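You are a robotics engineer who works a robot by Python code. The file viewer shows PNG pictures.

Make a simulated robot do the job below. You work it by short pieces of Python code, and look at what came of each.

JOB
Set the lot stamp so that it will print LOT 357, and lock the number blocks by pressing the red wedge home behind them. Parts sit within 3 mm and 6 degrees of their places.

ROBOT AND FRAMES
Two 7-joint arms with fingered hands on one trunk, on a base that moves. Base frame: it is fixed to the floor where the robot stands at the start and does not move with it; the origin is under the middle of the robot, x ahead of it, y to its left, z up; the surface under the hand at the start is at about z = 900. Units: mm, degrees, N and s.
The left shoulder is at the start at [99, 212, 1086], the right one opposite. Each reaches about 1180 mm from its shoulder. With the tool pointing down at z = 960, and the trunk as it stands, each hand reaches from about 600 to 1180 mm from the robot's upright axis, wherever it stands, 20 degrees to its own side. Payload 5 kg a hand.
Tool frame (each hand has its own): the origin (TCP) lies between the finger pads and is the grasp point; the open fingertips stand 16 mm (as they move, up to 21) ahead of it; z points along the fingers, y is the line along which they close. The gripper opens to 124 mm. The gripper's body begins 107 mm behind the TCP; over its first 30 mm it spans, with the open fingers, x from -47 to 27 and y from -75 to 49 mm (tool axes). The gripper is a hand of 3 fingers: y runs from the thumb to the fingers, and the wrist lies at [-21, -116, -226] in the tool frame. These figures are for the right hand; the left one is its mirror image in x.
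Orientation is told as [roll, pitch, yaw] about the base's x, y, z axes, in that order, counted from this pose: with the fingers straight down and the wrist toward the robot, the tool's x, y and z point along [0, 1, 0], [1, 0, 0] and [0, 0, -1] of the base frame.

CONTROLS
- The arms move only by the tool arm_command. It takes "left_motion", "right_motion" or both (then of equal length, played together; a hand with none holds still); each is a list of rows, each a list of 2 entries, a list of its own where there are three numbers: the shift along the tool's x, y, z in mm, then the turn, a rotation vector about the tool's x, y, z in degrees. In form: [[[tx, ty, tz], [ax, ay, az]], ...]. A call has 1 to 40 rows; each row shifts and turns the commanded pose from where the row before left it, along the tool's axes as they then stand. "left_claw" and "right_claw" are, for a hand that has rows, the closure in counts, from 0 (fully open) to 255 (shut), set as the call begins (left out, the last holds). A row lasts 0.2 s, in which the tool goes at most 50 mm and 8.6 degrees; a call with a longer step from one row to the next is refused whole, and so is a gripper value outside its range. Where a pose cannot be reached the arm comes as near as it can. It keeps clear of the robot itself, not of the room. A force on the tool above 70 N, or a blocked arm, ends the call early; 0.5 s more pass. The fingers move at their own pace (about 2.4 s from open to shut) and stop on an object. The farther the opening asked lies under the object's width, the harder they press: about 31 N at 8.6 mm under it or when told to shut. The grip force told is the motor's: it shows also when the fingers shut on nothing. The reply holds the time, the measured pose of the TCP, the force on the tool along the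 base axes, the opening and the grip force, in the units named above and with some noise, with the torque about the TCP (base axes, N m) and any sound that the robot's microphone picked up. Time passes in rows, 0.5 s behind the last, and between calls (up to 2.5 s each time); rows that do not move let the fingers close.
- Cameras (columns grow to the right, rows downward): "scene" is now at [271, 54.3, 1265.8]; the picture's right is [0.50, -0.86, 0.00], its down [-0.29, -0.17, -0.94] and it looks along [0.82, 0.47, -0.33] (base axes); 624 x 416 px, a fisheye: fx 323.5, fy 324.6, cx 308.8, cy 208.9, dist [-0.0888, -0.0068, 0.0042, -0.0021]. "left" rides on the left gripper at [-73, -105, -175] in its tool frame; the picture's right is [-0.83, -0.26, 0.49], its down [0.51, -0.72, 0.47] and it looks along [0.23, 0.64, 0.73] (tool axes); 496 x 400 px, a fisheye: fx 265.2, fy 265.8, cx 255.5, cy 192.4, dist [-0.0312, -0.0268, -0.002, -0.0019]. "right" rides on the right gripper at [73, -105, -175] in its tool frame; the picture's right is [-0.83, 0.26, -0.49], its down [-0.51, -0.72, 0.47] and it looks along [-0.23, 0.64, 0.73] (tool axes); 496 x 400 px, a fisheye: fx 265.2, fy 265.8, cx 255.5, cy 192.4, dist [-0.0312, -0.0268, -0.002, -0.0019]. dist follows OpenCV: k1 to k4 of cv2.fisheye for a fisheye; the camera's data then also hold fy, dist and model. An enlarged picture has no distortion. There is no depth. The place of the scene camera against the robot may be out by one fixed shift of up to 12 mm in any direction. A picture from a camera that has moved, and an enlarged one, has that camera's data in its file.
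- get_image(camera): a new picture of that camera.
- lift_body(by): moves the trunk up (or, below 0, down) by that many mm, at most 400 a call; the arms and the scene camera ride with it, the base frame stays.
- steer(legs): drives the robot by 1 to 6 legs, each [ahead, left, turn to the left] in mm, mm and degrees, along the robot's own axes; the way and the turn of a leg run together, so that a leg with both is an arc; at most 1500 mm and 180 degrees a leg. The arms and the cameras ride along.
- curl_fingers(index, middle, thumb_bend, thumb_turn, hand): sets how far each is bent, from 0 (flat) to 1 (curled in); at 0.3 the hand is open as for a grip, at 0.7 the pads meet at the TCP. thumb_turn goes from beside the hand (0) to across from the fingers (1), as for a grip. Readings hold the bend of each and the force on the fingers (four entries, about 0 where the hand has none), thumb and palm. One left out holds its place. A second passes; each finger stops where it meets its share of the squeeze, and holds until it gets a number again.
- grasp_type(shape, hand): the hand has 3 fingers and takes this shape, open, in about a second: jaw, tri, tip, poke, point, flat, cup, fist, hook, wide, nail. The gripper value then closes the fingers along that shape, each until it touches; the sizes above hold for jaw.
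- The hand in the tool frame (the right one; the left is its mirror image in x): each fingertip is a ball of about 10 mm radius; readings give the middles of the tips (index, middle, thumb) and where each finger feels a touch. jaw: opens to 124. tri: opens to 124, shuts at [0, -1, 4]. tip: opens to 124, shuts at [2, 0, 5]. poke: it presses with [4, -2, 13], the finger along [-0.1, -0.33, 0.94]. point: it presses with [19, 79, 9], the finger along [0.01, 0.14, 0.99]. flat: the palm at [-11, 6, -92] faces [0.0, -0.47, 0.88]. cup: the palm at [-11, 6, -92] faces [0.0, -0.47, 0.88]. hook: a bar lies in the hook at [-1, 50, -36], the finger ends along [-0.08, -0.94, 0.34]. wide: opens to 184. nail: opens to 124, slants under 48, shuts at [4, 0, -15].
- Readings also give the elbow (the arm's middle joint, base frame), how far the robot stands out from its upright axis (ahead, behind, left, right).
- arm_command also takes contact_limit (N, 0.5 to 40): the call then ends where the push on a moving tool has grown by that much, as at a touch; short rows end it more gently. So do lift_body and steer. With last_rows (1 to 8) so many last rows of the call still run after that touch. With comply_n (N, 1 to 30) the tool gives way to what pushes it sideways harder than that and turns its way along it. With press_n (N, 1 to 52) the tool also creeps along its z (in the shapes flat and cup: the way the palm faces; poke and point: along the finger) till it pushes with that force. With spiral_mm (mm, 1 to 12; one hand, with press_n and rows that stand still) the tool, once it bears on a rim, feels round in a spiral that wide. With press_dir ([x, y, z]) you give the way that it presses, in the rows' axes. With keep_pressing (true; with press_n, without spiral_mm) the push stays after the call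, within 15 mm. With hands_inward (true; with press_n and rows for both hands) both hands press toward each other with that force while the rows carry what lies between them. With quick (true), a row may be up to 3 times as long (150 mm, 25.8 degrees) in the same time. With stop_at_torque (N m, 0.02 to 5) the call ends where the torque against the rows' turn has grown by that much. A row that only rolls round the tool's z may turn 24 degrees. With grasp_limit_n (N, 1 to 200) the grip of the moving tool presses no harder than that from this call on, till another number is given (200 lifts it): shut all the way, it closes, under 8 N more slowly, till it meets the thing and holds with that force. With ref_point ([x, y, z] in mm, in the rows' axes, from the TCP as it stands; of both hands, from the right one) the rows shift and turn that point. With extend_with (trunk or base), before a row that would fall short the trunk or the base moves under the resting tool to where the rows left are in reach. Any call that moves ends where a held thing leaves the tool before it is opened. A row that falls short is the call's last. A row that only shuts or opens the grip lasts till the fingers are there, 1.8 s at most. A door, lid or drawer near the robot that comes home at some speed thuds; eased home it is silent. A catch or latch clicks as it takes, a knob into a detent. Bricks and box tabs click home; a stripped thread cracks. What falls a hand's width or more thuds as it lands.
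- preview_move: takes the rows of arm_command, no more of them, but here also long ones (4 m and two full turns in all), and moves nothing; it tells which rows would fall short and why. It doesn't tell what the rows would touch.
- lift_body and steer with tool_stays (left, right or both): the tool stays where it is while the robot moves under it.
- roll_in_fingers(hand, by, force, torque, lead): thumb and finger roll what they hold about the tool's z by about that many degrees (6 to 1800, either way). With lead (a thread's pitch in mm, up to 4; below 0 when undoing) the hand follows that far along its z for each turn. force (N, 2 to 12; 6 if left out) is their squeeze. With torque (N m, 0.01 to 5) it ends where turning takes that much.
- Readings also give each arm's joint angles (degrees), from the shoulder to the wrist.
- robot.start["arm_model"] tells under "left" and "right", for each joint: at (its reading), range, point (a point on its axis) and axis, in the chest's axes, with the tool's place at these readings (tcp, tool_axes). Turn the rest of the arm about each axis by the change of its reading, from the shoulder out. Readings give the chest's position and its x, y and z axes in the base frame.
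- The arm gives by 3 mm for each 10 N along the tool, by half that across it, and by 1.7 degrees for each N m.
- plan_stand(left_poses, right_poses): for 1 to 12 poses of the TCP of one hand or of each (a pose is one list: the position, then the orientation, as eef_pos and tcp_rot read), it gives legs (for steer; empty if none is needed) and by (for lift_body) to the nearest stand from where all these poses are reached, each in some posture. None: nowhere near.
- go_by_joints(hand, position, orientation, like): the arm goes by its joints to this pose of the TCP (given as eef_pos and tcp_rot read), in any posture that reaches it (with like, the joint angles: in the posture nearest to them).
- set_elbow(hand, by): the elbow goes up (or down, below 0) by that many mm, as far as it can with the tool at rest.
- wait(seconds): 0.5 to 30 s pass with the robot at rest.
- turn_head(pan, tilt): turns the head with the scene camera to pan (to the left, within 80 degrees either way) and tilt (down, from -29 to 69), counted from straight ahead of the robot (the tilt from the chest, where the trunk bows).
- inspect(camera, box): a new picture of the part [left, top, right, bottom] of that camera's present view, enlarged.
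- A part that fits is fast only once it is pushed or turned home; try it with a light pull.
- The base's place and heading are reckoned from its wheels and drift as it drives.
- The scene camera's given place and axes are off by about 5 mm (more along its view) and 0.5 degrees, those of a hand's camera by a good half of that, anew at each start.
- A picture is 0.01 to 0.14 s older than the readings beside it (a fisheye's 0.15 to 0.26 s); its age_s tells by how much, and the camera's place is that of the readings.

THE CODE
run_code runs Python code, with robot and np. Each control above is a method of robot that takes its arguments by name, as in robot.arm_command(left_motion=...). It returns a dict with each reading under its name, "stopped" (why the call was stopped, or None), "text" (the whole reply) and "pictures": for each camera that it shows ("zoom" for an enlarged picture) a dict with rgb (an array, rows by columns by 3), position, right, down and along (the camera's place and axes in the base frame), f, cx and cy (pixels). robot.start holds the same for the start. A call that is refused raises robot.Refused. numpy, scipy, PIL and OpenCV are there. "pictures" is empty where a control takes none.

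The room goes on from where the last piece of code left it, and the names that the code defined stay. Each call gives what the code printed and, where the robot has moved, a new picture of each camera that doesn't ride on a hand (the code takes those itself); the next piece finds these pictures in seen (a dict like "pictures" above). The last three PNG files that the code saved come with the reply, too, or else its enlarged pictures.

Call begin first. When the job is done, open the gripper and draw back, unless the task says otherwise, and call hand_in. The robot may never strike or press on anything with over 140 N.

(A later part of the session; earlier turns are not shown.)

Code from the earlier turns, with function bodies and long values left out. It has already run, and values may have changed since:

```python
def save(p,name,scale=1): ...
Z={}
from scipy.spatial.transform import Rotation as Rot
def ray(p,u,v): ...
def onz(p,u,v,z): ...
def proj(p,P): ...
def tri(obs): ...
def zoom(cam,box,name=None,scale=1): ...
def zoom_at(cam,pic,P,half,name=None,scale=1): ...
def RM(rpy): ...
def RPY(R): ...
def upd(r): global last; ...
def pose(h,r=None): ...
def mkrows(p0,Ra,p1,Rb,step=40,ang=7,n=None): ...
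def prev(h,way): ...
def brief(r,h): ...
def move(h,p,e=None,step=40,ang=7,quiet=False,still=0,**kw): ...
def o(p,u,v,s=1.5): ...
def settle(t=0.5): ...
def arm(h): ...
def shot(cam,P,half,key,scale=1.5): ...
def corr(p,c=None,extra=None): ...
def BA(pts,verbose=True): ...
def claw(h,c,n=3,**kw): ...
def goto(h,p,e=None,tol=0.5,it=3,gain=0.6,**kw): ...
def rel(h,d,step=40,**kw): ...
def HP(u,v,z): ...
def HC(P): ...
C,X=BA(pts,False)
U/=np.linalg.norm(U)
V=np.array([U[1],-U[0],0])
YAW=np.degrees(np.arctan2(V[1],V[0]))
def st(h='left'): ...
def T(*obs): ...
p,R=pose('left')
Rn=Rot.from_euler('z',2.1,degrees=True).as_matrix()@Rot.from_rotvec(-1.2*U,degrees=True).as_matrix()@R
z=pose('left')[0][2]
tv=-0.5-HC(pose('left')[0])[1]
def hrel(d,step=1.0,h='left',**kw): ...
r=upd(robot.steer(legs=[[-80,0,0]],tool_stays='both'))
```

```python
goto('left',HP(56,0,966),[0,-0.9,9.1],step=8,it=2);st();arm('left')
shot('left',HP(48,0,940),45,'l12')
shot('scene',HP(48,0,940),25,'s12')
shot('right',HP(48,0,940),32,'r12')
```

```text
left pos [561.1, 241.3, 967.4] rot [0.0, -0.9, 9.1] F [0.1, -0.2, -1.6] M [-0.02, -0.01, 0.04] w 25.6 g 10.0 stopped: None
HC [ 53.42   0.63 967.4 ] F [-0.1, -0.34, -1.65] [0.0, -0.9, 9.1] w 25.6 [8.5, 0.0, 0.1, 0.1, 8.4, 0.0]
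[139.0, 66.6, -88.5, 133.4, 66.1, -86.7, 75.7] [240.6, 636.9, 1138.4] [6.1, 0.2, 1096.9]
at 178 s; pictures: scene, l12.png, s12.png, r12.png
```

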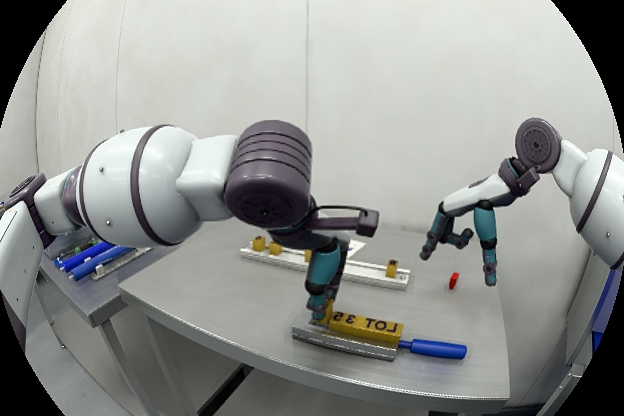

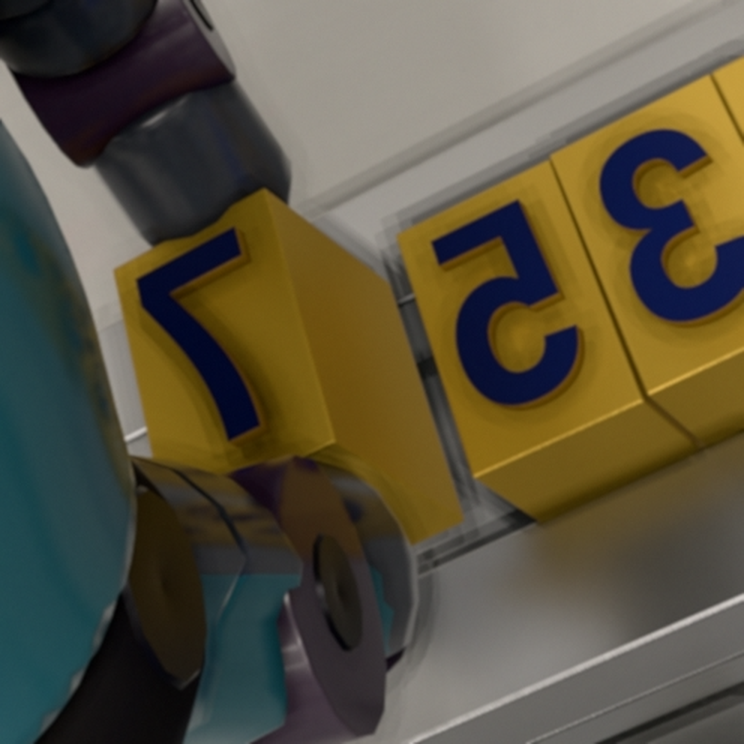

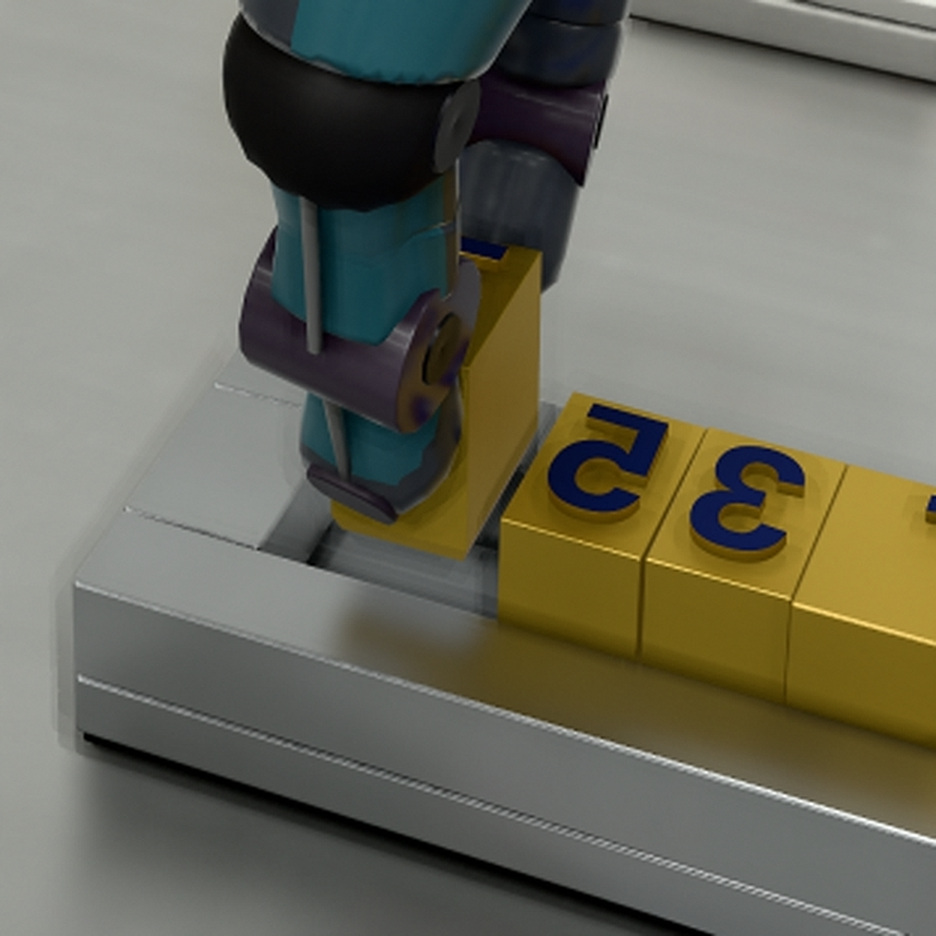

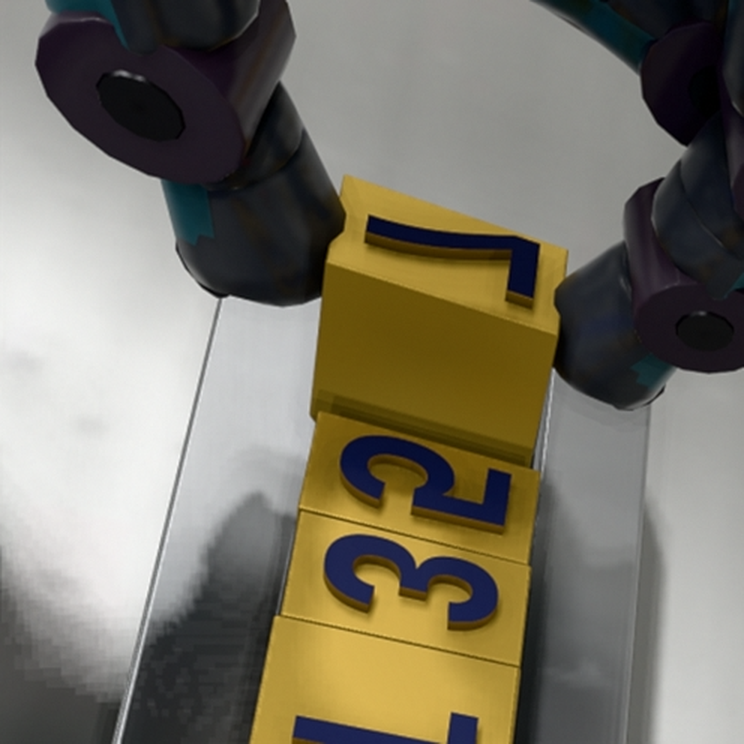

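```python
a=Z['l12'];s=Z['s12'];b=Z['r12']
print('tFR',T(o(a,264,186),o(s,540,253),o(b,558,336)))
print('tNR',T(o(a,336,442),o(b,328,263),o(s,468,370)))
print('tFL',T(o(a,114,270),o(b,568,251)))
print('bNR',T(o(a,462,521),o(s,466,558),o(b,311,415)))
print('5FL',T(o(a,397,236),o(s,574,393),o(b,540,472)))
print('5NL',T(o(a,474,476),o(s,501,519),o(b,319,411)))
print('LNL',T(o(s,792,602),o(b,274,616)))
print('LFL',T(o(s,847,464),o(b,521,666),o(a,712,74)))
```

```text
tFR (array([ 46.2 ,  16.22, 965.84]), np.float64(4.9))
tNR (array([ 46.22, -13.66, 966.5 ]), np.float64(4.5))
tFL (array([ 66.95,  16.3 , 964.38]), np.float64(3.4))
bNR (array([ 45.83, -14.49, 937.27]), np.float64(5.2))
5FL (array([ 40.77,  16.8 , 943.32]), np.float64(3.9))
5NL (array([ 41.13, -13.04, 943.55]), np.float64(4.3))
LNL (array([ -0.18, -13.52, 943.83]), np.float64(2.7))
LFL (array([  0.82,  17.23, 943.25]), np.float64(1.9))
at 178 s; pictures: none, as the robot has not moved
```

```python
hrel([0.5,1.0,-3],1,still=1);st()
hc=HC(pose('left')[0])
r=hrel([0,(1.7-hc[1]),946.3-hc[2]],0.8,contact_limit=4,still=1);st()
if not r['stopped']:
    hrel([-7.5,0,0],0.5,contact_limit=2.5);st()
shot('left',HP(48,0,940),45,'l12')
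shot('scene',HP(48,0,940),25,'s12')
shot('right',HP(48,0,940),32,'r12')
```

```text
-> [ 57.28   1.21 963.5 ] [0.0, 0.9, -2.0] []
HC [ 57.18   1.2  963.7 ] F [0.26, 0.15, -1.3] [0.0, -0.9, 9.2] w 25.6 [8.5, 0.0, 0.0, 0.0, 8.4, 0.1]
-> [ 56.04   1.46 945.8 ] [0.6, -0.3, -1.7] []
HC [ 56.05   1.36 946.  ] F [0.3, -0.22, -1.44] [0.0, -0.9, 9.1] w 25.7 [8.9, 0.1, 0.0, 0.0, 8.7, 0.0]
-> [ 50.25   2.65 947.4 ] [-1.2, 0.8, -1.5] ["stopped in row 15 (left hand): the force on the tool changed by as much as was asked; the commanded pose now lies on the row's line, as far along as the tool got"]
HC [ 50.25   2.65 947.4 ] F [-1.0, 0.45, -2.31] [0.0, -0.8, 9.1] w 25.8 [8.6, 0.0, 0.0, 0.0, 9.4, 0.0]
at 189 s; pictures: scene, l12.png, s12.png, r12.png
```

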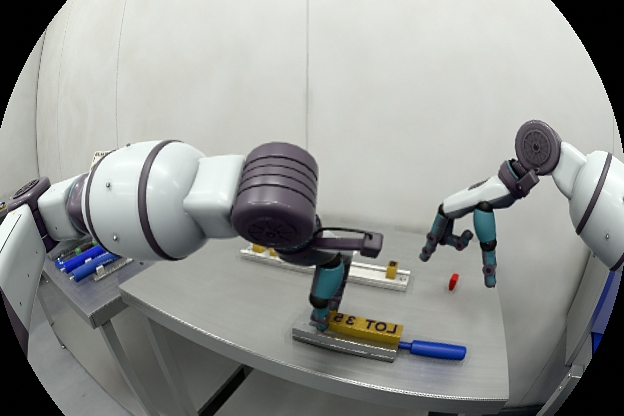

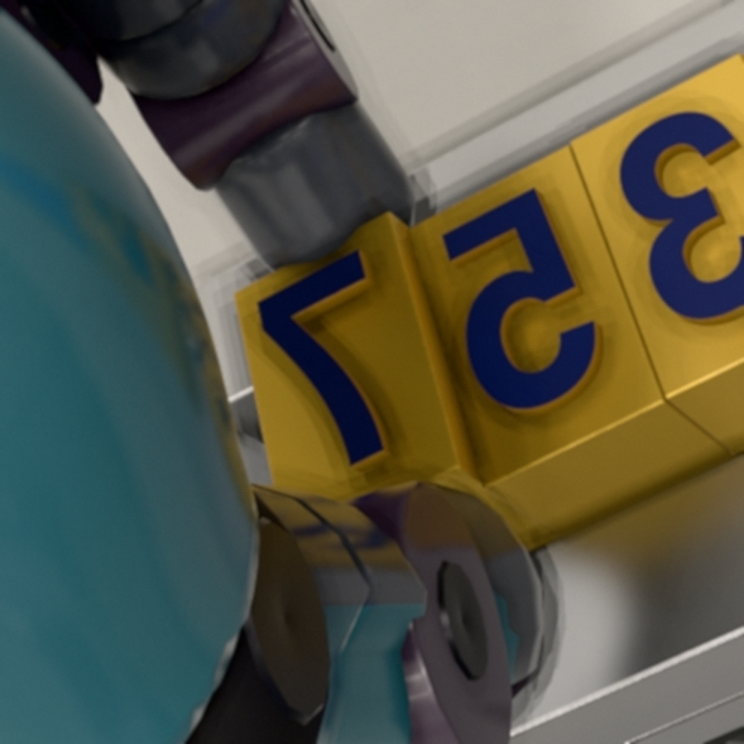

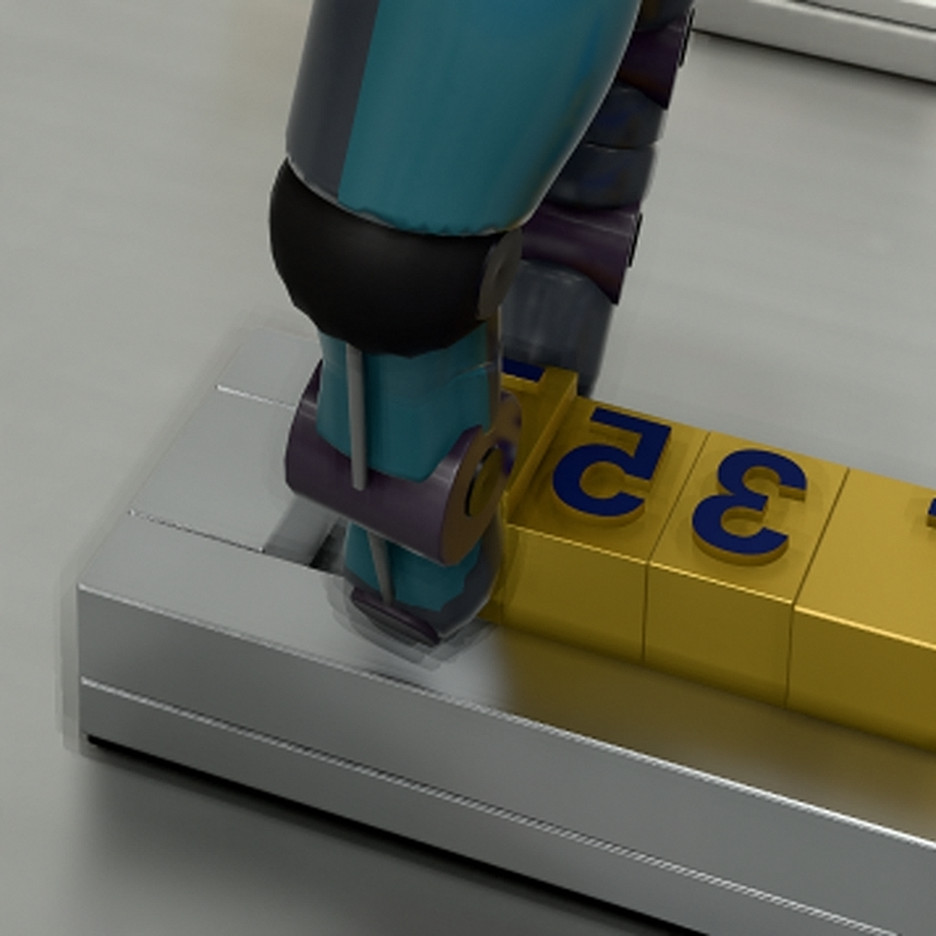

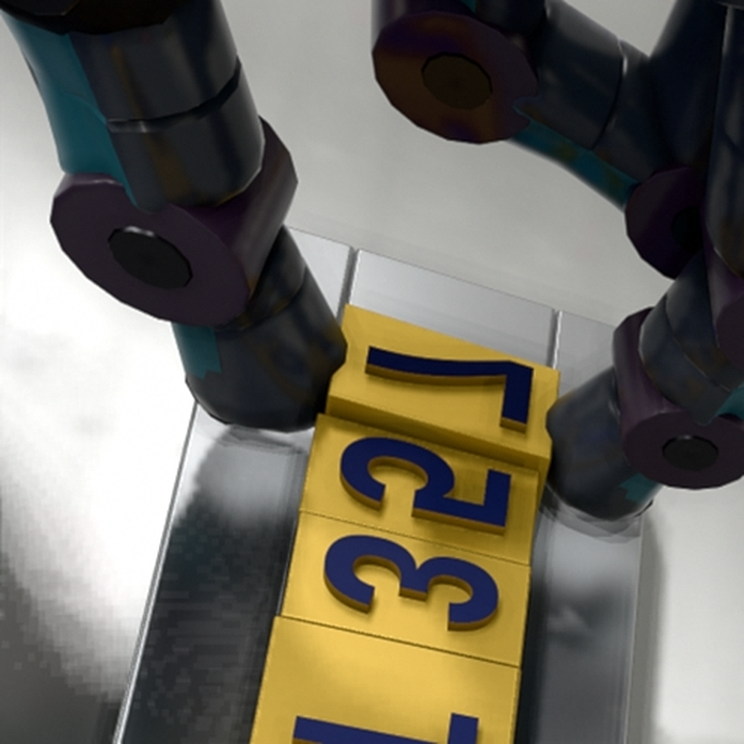

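```python
hrel([0.2,-0.5,-2.2],0.5,contact_limit=3)
r=claw('left',190,3);r=claw('left',153,3);brief(r,'left')
hrel([0,0,25],5);hrel([0,0,40],15);hrel([70,0,0],25);st()
shot('left',HP(62,0,935),35,'l13')
shot('scene',HP(55,0,935),25,'s13')
shot('right',HP(48,0,940),32,'r13')
```

```text
-> [ 50.52   0.47 944.1 ] [-0.4, 0.1, -1.5] []
190 31.0 0.1 [[-2.6, 25.1, 4.2], [13.4, -4.7, -60.3], [0.1, -26.4, 4.2]] [0.0, 0.0, 0.0, 0.1, 0.0, 0.1] None
153 47.5 0.1 [[-1.4, 34.7, 5.1], [13.0, -4.8, -56.8], [-0.9, -35.4, 4.7]] [0.0, 0.0, 0.0, 0.0, 0.0, 0.0] None
left pos [561.3, 238.5, 943.9] rot [0.0, -0.9, 9.1] F [0.5, -0.3, -0.8] M [0.03, 0.01, -0.01] w 47.5 g 0.1 stopped: None
    ["left joints allow a turn about the tool's z of: [240.0, -100.0]"]
-> [ 49.98   0.8  969.3 ] [0.0, -0.3, 0.3] []
-> [  49.78    1.58 1008.9 ] [0.0, -0.8, -0.6] []
-> [ 119.47    1.91 1009.7 ] [0.1, 0.4, 0.5] []
HC [ 119.04    2.16 1009.7 ] F [0.77, 0.05, -0.24] [0.0, -0.9, 9.2] w 47.5 [0.0, 0.0, 0.0, 0.1, 0.0, 0.0]
at 197 s; pictures: scene, l13.png, s13.png, r13.png
```

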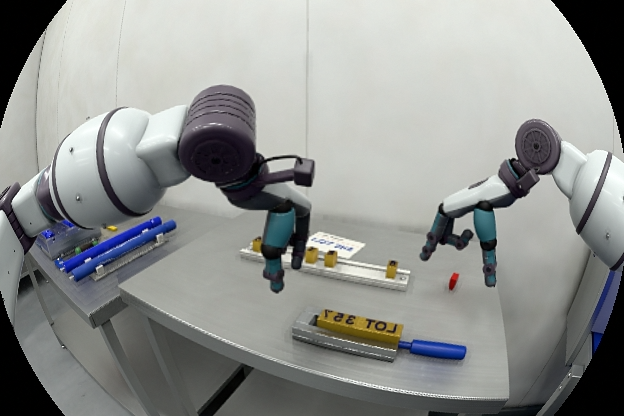

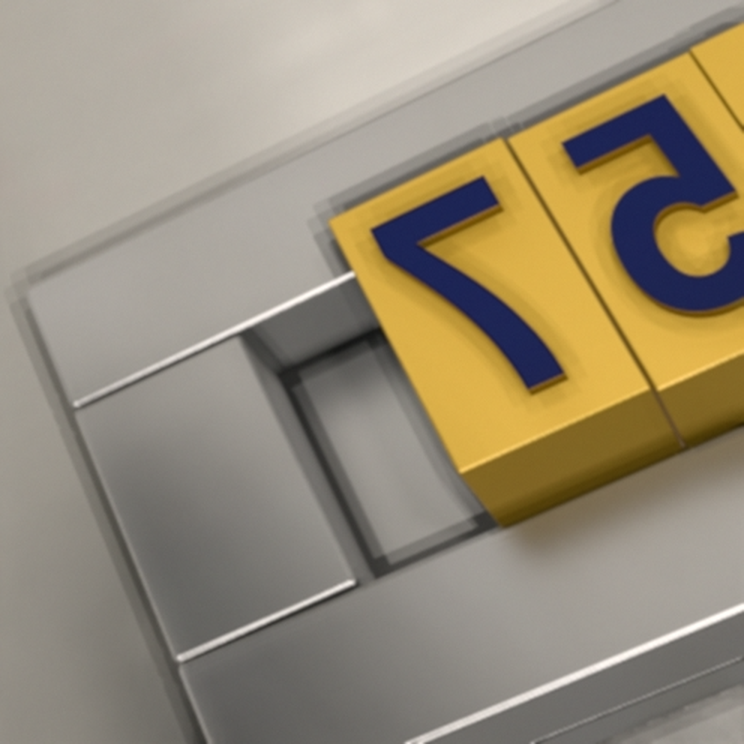

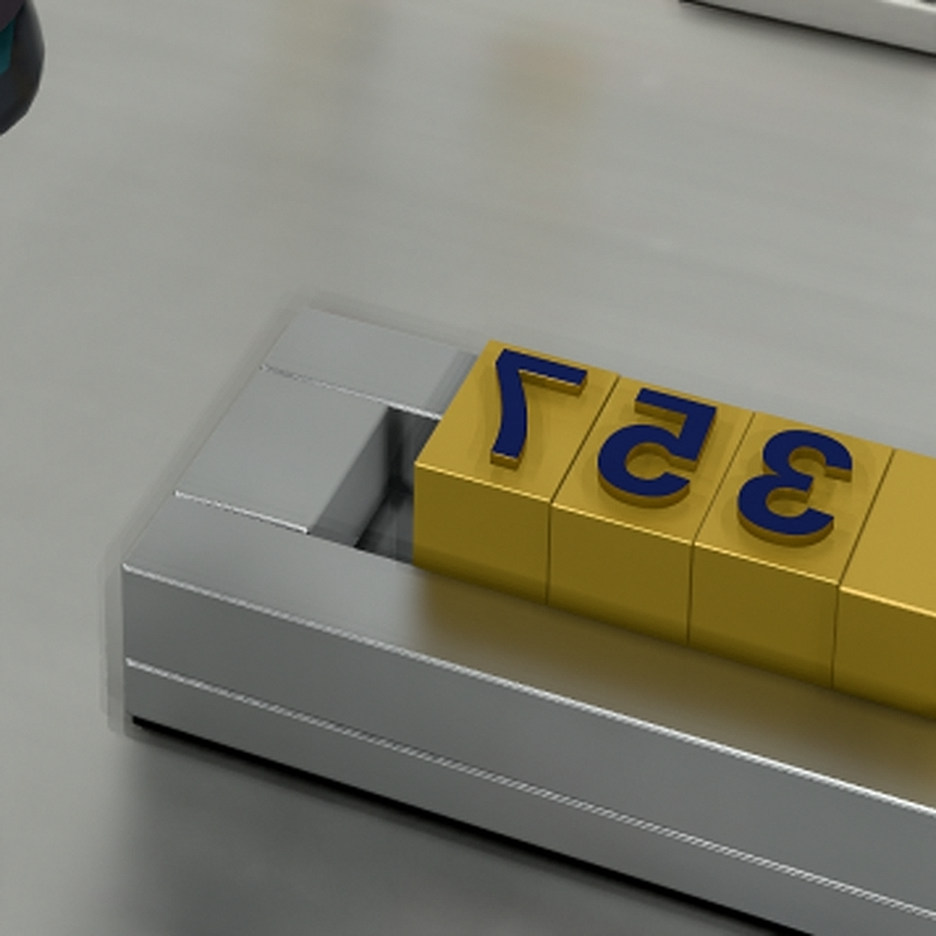

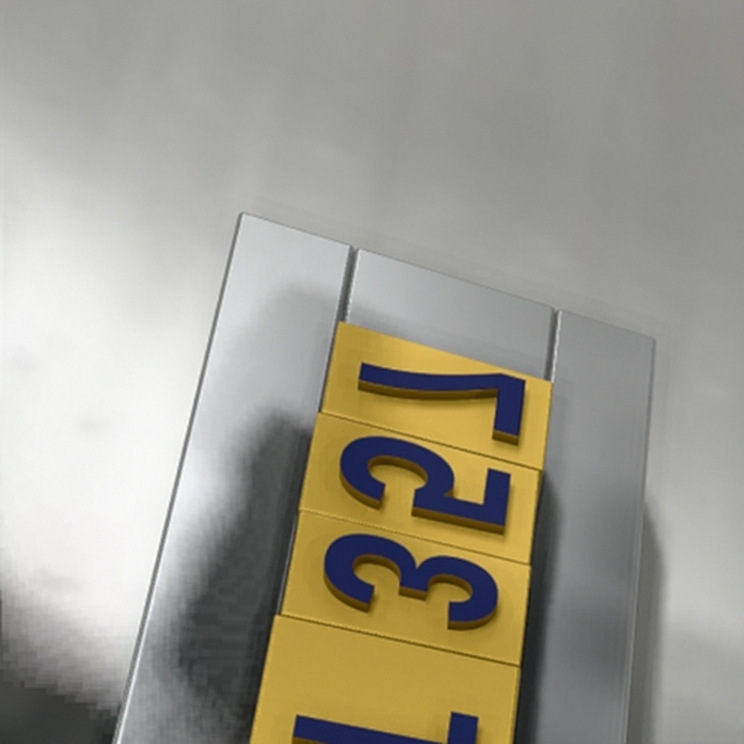

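```python
a=Z['l13'];s=Z['s13'];b=Z['r13']
print('7FL',T(o(a,330,220),o(s,490,340),o(b,552,382)))
print('7NL',T(o(a,461,472),o(s,415,462),o(b,339,321)))
print('SNL',T(o(a,355,581),o(s,308,530)))
print('SFL',T(o(a,242,332),o(s,388,408)))
for uv in [(355,581),(242,332)]: print(HC(onz(corr(a),*o(a,*uv)[1:],928.6)))
for uv in [(330,220),(461,472)]: print(HC(onz(corr(a),*o(a,*uv)[1:],944.6)))
move('right',[700,-60,1060],[0,0,50]);move('right',[720,-220,1080],[0,0,20]);arm('right')
cw=np.mean([X[k] for k in ['W_NL','W_NR','W_FL','W_FR']],0)+1.5*V;print(cw)
move('left',[700,200,1020],[0,0,0],step=30)
move('left',[cw[0],cw[1]+25,1000],[0,0,-8],step=30);arm('left');settle()
shot('left',cw,25,'lw1')
goto('left',[cw[0],cw[1],958],[0,0,-8],step=10,it=1);arm('left')
shot('left',cw,35,'lw2')
shot('scene',cw,22,'sw2')
```

```text
7FL (array([ 60.43,  16.9 , 943.96]), np.float64(2.9))
7NL (array([ 60.36, -12.81, 944.12]), np.float64(2.5))
SNL (array([ 76.5 , -12.91, 927.93]), np.float64(1.4))
SFL (array([ 76.36,  17.35, 927.17]), np.float64(2.4))
[ 76.15 -13.   928.6 ]
[ 75.7   16.97 928.6 ]
[ 60.23  17.08 944.6 ]
[ 60.23 -12.61 944.6 ]
right pos [701.9, -64.3, 1063.1] rot [0.1, -0.1, 50.2] F [-0.8, -0.6, -0.3] M [-0.01, 0.0, -0.01] w 118.9 g 0.1 stopped: None
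    ["right joints allow a turn about the tool's z of: [190.0, -150.0]"]
right pos [721.8, -215.4, 1077.0] rot [0.3, -0.1, 19.8] F [-0.5, -0.5, 0.3] M [0.03, 0.01, 0.02] w 118.9 g 0.0 stopped: None
    ["right joints allow a turn about the tool's z of: [170.0, -160.0]"]
[130.8, 52.7, -70.8, 101.6, 79.8, -79.4, 29.3] [335.4, -569.7, 1132.6] [4.3, -0.5, 1105.2]
[816.77  57.77 926.98]
left pos [700.0, 199.1, 1018.9] rot [0.2, 0.3, 0.0] F [-0.1, -0.1, -0.6] M [0.01, 0.02, 0.0] w 47.6 g 0.1 stopped: None
    ["left joints allow a turn about the tool's z of: [200.0, -140.0]"]
left pos [818.0, 80.2, 1000.5] rot [-0.1, -0.5, -8.1] F [-0.1, 0.6, 0.1] M [-0.01, -0.01, 0.03] w 47.6 g 0.0 stopped: None
    ["left joints allow a turn about the tool's z of: [130.0, -140.0]"]
[136.8, 34.9, -87.8, 89.6, 70.6, -72.8, 49.7] [428.2, 456.1, 1156.9] [7.3, -0.0, 1093.9]
left pos [817.9, 59.1, 958.9] rot [0.0, 0.1, -8.1] F [-0.1, -0.4, -0.9] M [0.01, 0.01, 0.01] w 47.6 g 0.1 stopped: None
[133.8, 33.5, -88.3, 90.3, 67.7, -71.9, 52.3] [438.3, 446.2, 1138.0] [7.0, 0.7, 1093.2]
at 208 s; pictures: scene, lw1.png, lw2.png, sw2.png
```

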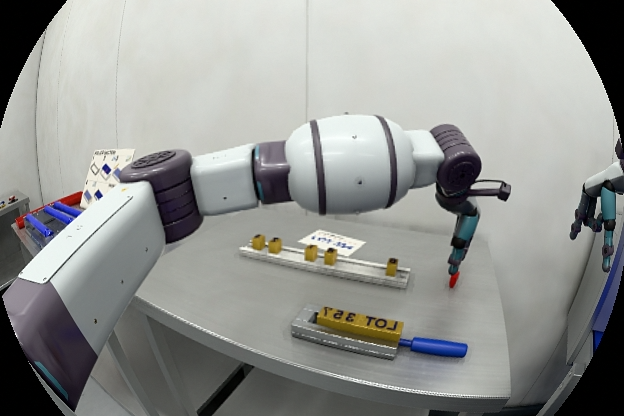

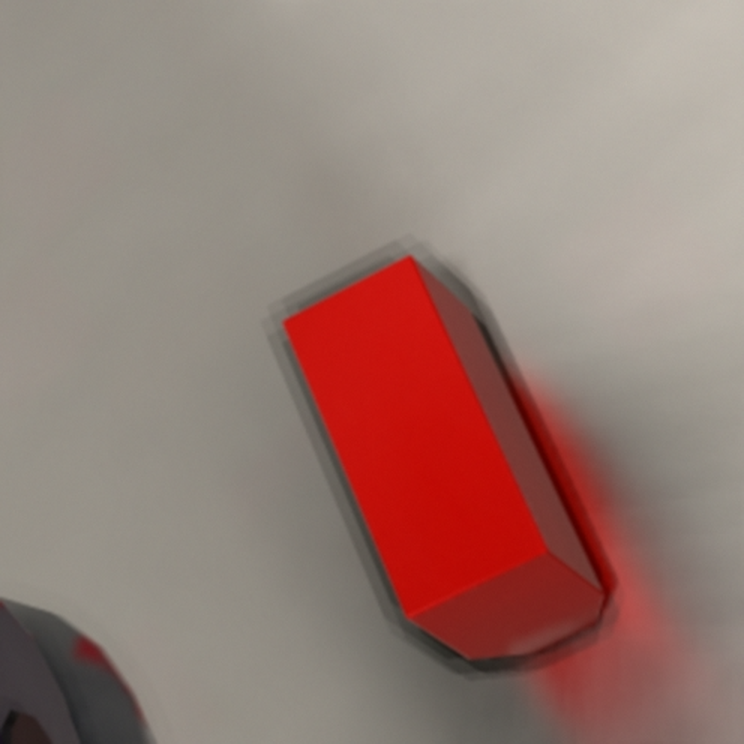

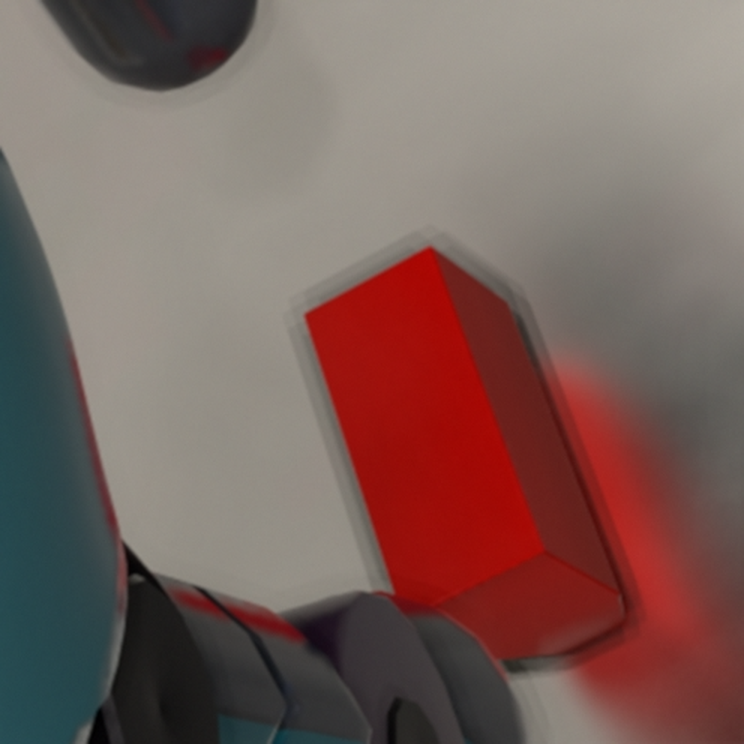

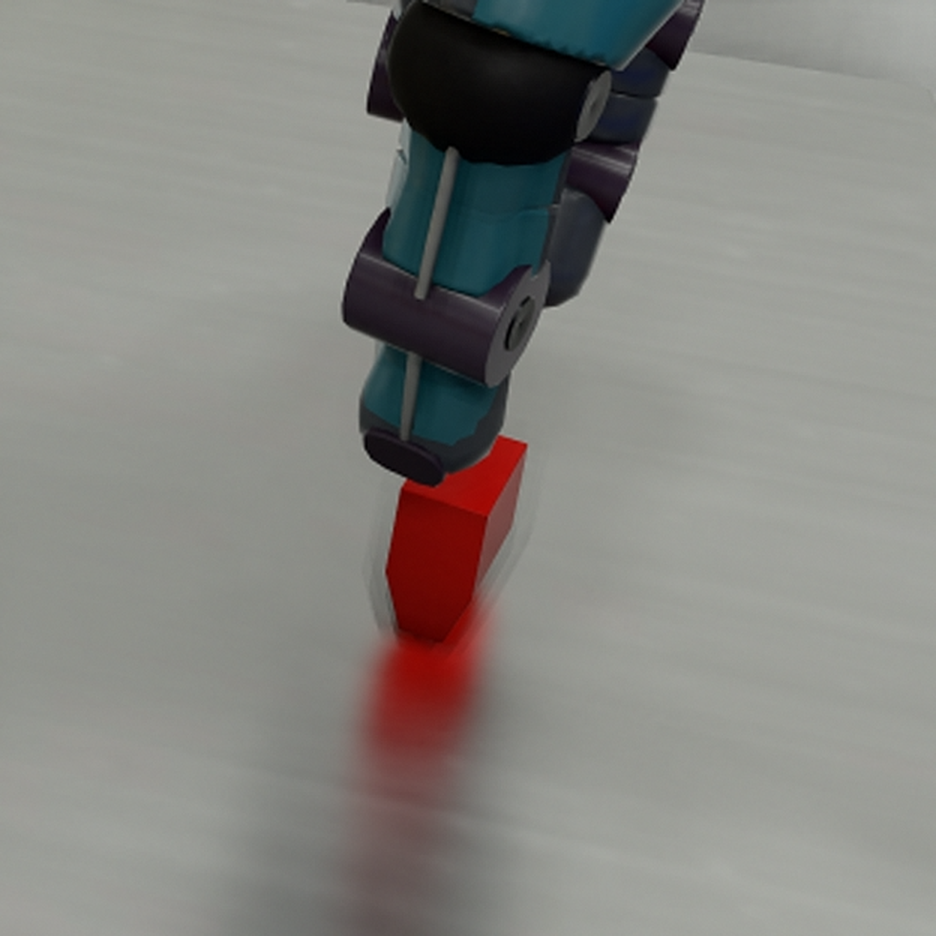

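```python
def TB(*obs):
    P,e=tri([(corr(p),u,v) for p,u,v in obs]);return P,np.abs(e).max()
a=Z['lw1'];b=Z['lw2'];s=Z['sw2']
print('FR',TB(o(a,412,256),o(b,431,246),o(s,527,444)),TB(o(a,412,256),o(b,431,246)))
print('NR',TB(o(a,547,550),o(b,545,550),o(s,486,516)),TB(o(a,547,550),o(b,545,550)))
print('FL',TB(o(a,283,322),o(b,305,315)))
print('NL',TB(o(a,409,617),o(s,402,487)))
print('kNR',TB(o(a,603,594),o(b,621,595),o(s,471,602)))
for z in [926,927,928,929]:
    q=np.array([onz(corr(a),*o(a,*uv)[1:],z) for uv in [(409,617),(547,550),(412,256),(283,322)]])
    q2=np.array([onz(corr(b),*o(b,*uv)[1:],z) for uv in [(545,550),(431,246),(305,315)]])
    print(z,q.mean(0),(q2[0]+q2[2])/2,np.linalg.norm(q[0]-q[1]),np.linalg.norm(q[1]-q[2]),np.degrees(np.arctan2(*(q[2]-q[1])[1::-1])),np.degrees(np.arctan2(*(q[3]-q[0])[1::-1])))
```

```text
FR (array([830.43,  49.97, 926.91]), np.float64(7.7)) (array([836.32,  52.21, 915.74]), np.float64(0.2))
NR (array([800.94,  54.19, 926.88]), np.float64(9.0)) (array([806.15,  57.  , 913.67]), np.float64(0.8))
FL (array([838.76,  66.79, 915.  ]), np.float64(0.1))
NL (array([803.  ,  67.8 , 927.49]), np.float64(6.3))
kNR (array([800.9 ,  54.14, 909.9 ]), np.float64(9.3))
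926 [817.57  60.1  926.  ] [816.55  58.76 926.  ] 13.75156324766867 29.874812019456073 -8.251133485679553 -7.769930157649402
927 [817.14  59.95 927.  ] [816.04  58.49 927.  ] 13.695807929743411 29.753685452817503 -8.25113348567959 -7.769930157649401
928 [816.72  59.81 928.  ] [815.54  58.21 928.  ] 13.640052611818145 29.632558886179048 -8.251133485679583 -7.769930157649425
929 [816.3   59.66 929.  ] [815.03  57.94 929.  ] 13.5842972938929 29.511432319540596 -8.25113348567959 -7.769930157649423
at 208 s; pictures: none, as the robot has not moved
```

```python
cw=np.array([816.0,58.6,927.5])
r=move('left',[cw[0],cw[1],945],[0,0,-8],step=3,contact_limit=3,still=1);settle()
r=move('left',[cw[0],cw[1],926.3],[0,0,-8],step=2,contact_limit=3,still=1);r=settle();brief(r,'left')
shot('left',cw,35,'lw3')
shot('scene',cw,22,'sw3')
```

```text
left pos [816.0, 58.4, 945.8] rot [0.0, 0.1, -8.1] F [0.4, -0.9, -0.1] M [0.0, -0.03, -0.03] w 47.6 g 0.0 stopped: None
    ["left joints allow a turn about the tool's z of: [140.0, -140.0]"]
left pos [815.1, 58.3, 926.2] rot [0.0, 0.1, -8.1] F [-0.1, -0.5, -0.3] M [0.01, 0.03, 0.05] w 47.6 g 0.1 stopped: None
    ["left joints allow a turn about the tool's z of: [140.0, -150.0]"]
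left pos [815.1, 58.3, 926.5] rot [0.0, 0.1, -8.1] F [-0.3, 0.1, -0.1] M [-0.03, 0.02, -0.01] w 47.6 g 0.1 stopped: None
at 213 s; pictures: scene, lw3.png, sw3.png
```

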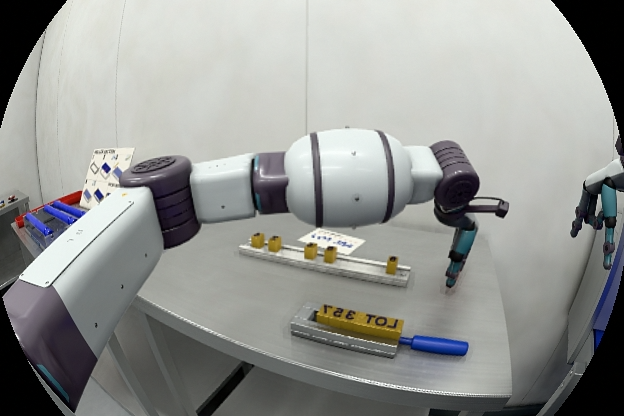

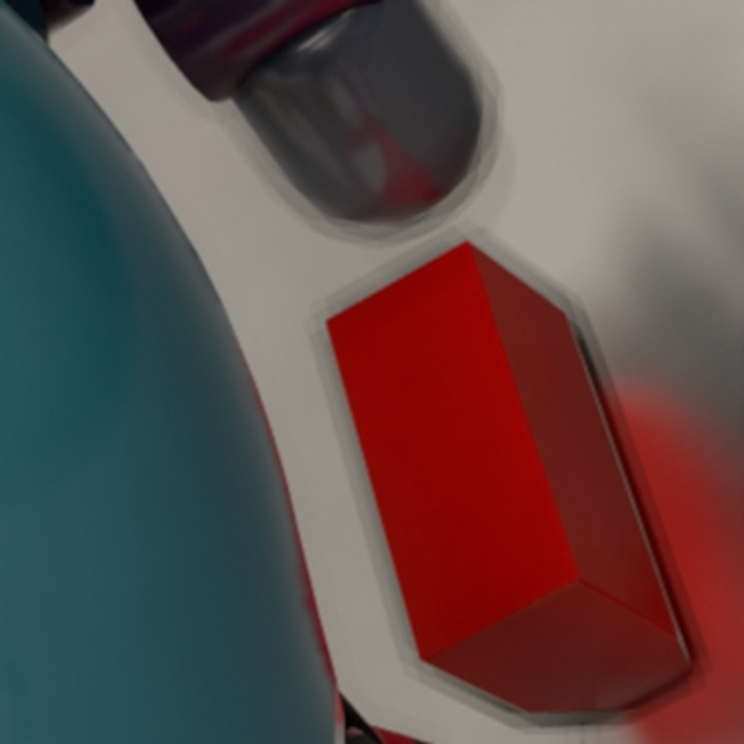

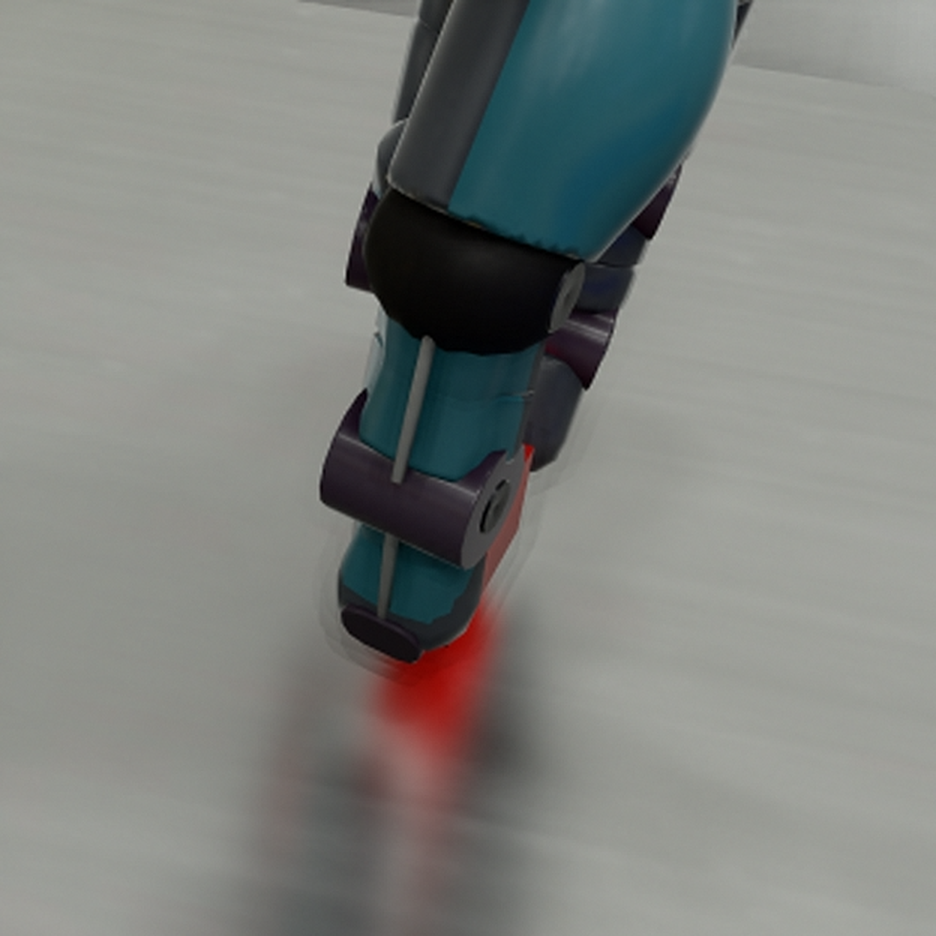

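```python
a=Z['lw3'];p,R=pose('left')
for z in [926,927,928,929]:
    q=np.array([onz(corr(a),*o(a,*uv)[1:],z) for uv in [(421,659),(579,577),(468,241),(326,321)]])
    print(z,R.T@(q.mean(0)-p),np.linalg.norm(q[0]-q[1]),np.linalg.norm(q[1]-q[2]),np.linalg.norm(q[0]-q[3]),np.degrees(np.arctan2(*(q[2]-q[1])[1::-1])),np.degrees(np.arctan2(*(q[3]-q[0])[1::-1])))
a=Z['lg5']
q=np.array([onz(corr(a),*o(a,*uv)[1:],944.6) for uv in [(376,612),(568,509),(471,222),(296,322)]]);print(q.mean(0),np.linalg.norm(q[0]-q[1]),np.linalg.norm(q[1]-q[2]))
```

```text
926 [0.61 0.17 0.5 ] 13.913479688972004 29.876577844926462 29.85282357567282 -8.211245249355201 -8.271618175528745
927 [ 0.2  -0.39 -0.5 ] 13.833265483863467 29.704332943092577 29.68071562231399 -8.211245249355198 -8.271618175528761
928 [-0.21 -0.95 -1.5 ] 13.75305127875491 29.532088041258806 29.508607668955275 -8.211245249355192 -8.271618175528731
929 [-0.61 -1.51 -2.5 ] 13.672837073646372 29.35984313942481 29.336499715596446 -8.211245249355223 -8.271618175528733
[769.67 287.42 944.6 ] 19.555260969959274 29.42824657223585
at 213 s; pictures: none, as the robot has not moved
```

```python
r=claw('left',185,4,grasp_limit_n=10)
r=claw('left',255,8,grasp_limit_n=10);brief(r,'left')
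hrel([0,0,20],4);hrel([0,0,55],12);st()
p,R=pose('left')
shot('left',p,40,'lw4')
shot('scene',p,22,'sw4')
```

```text
185 33.0 0.1 [[-0.7, 26.8, 4.9], [13.0, -4.8, -56.8], [-0.6, -27.9, 4.2]] [0.0, 0.1, 0.1, 0.0, 0.0, 0.0] None
255 25.7 9.2 [[-2.1, 21.6, 5.2], [11.9, -3.5, -71.0], [0.7, -23.9, 3.3]] [9.7, 0.0, 0.1, 0.0, 9.5, 0.0] None
left pos [815.1, 58.3, 925.9] rot [0.0, 0.1, -8.1] F [0.0, 0.6, -0.1] M [0.0, 0.02, -0.03] w 25.7 g 9.2 stopped: None
    ["left joints allow a turn about the tool's z of: [140.0, -150.0]"]
-> [-159.13  229.6   944.2 ] [0.5, -0.2, -0.4] []
-> [-158.59  228.55  999.8 ] [-0.4, 0.3, -1.3] []
HC [-158.51  228.67  999.5 ] F [-0.16, -0.21, -0.21] [0.0, 0.1, -8.1] w 25.7 [9.9, 0.1, 0.0, 0.0, 10.0, 0.1]
at 221 s; pictures: scene, lw4.png, sw4.png
```

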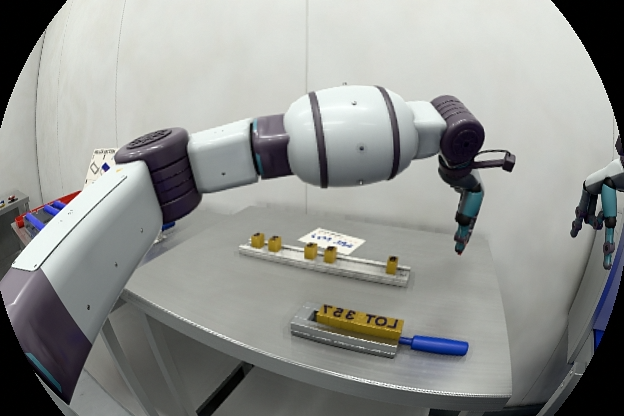

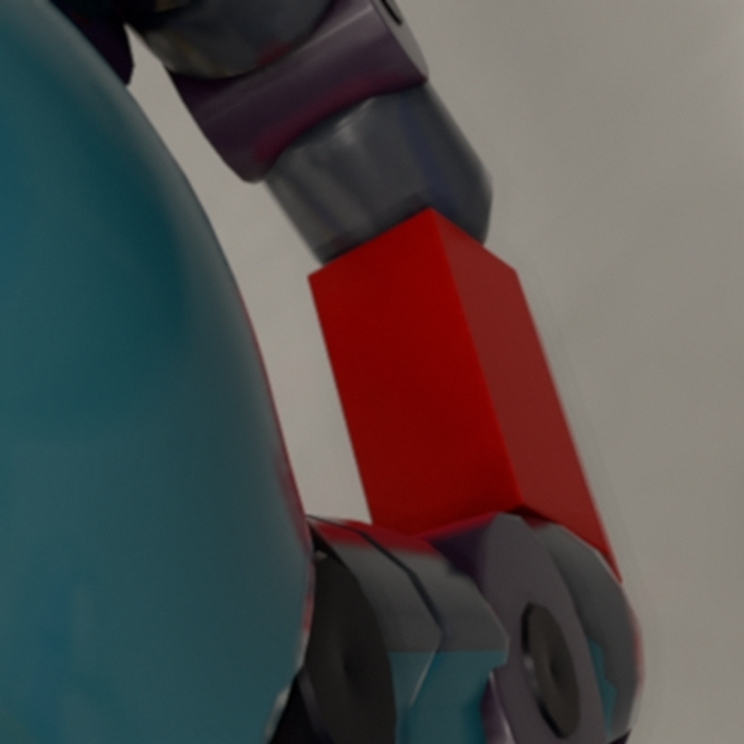

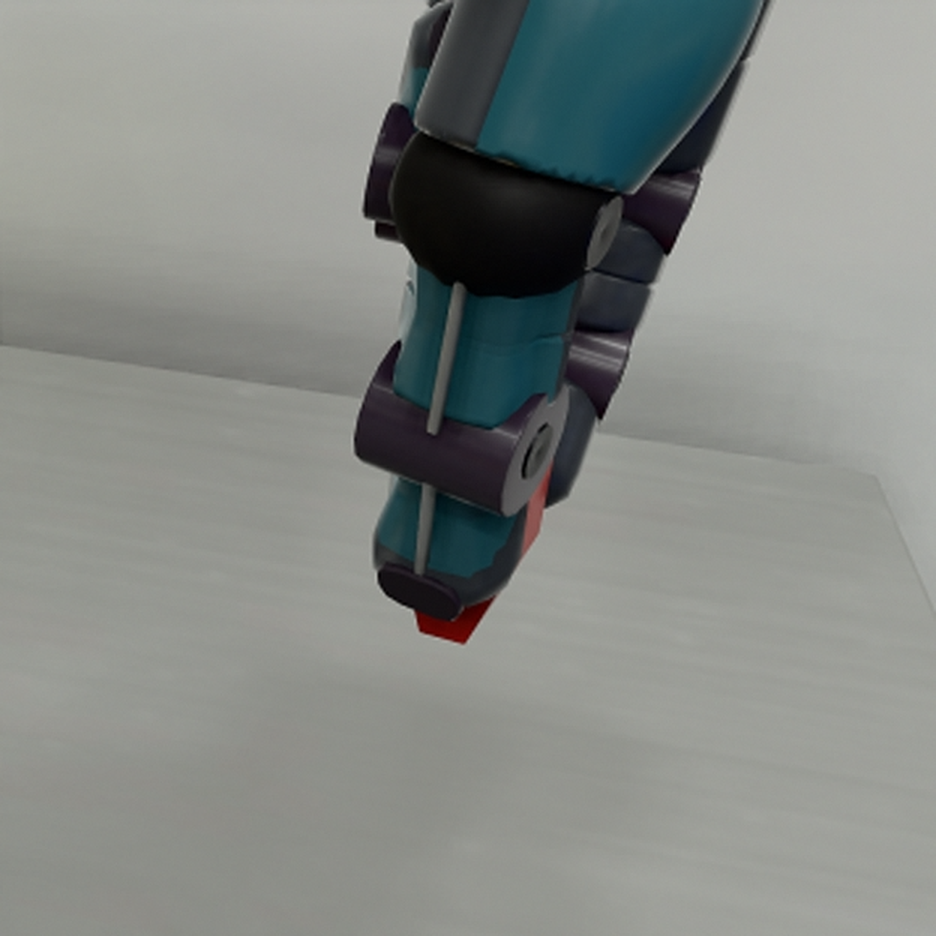

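```python
move('left',HP(68,2,1005),[0,0,YAW],step=22);arm('left')
move('right',[700,-60,1060],[0,0,50]);move('right',[700,75,1010],[0,0,70])
goto('left',HP(68.5,2,978),[0,0,YAW],step=8,it=2);st();arm('left')
shot('left',HP(66,2,955),45,'l14')
shot('scene',HP(66,2,950),25,'s14')
shot('right',HP(66,2,955),32,'r14')
```

```text
left pos [562.4, 254.2, 1006.5] rot [-0.1, -0.6, 7.0] F [-0.4, 0.1, -0.3] M [0.02, 0.02, 0.01] w 25.8 g 10.7 stopped: None
    ["left joints allow a turn about the tool's z of: [230.0, -110.0]"]
[145.6, 67.6, -88.9, 130.9, 72.5, -86.3, 70.1] [227.3, 642.6, 1148.6] [6.8, -0.1, 1089.7]
right pos [700.7, -59.2, 1059.2] rot [0.0, 0.2, 49.8] F [0.4, -0.9, 0.2] M [0.0, 0.03, -0.01] w 118.9 g 0.0 stopped: None
    ["right joints allow a turn about the tool's z of: [190.0, -160.0]"]
right pos [699.1, 73.4, 1009.4] rot [0.1, 0.0, 70.3] F [-0.3, -0.4, -0.9] M [0.01, 0.01, 0.01] w 118.9 g 0.1 stopped: None
    ["right joints allow a turn about the tool's z of: [200.0, -140.0]"]
left pos [560.4, 258.1, 977.8] rot [-0.1, -0.4, 7.6] F [0.8, -0.9, -0.8] M [0.0, -0.01, -0.02] w 26.1 g 10.3 stopped: None
HC [ 70.57   0.55 979.4 ] F [-0.03, -0.23, -0.3] [-0.1, -0.4, 7.6] w 26.1 [9.2, 0.0, 0.1, 0.1, 9.2, 0.0]
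[142.2, 68.6, -90.8, 132.4, 68.6, -84.5, 72.0] [223.5, 642.2, 1144.5] [6.0, -0.3, 1099.6]
at 233 s; pictures: scene, l14.png, s14.png, r14.png
```

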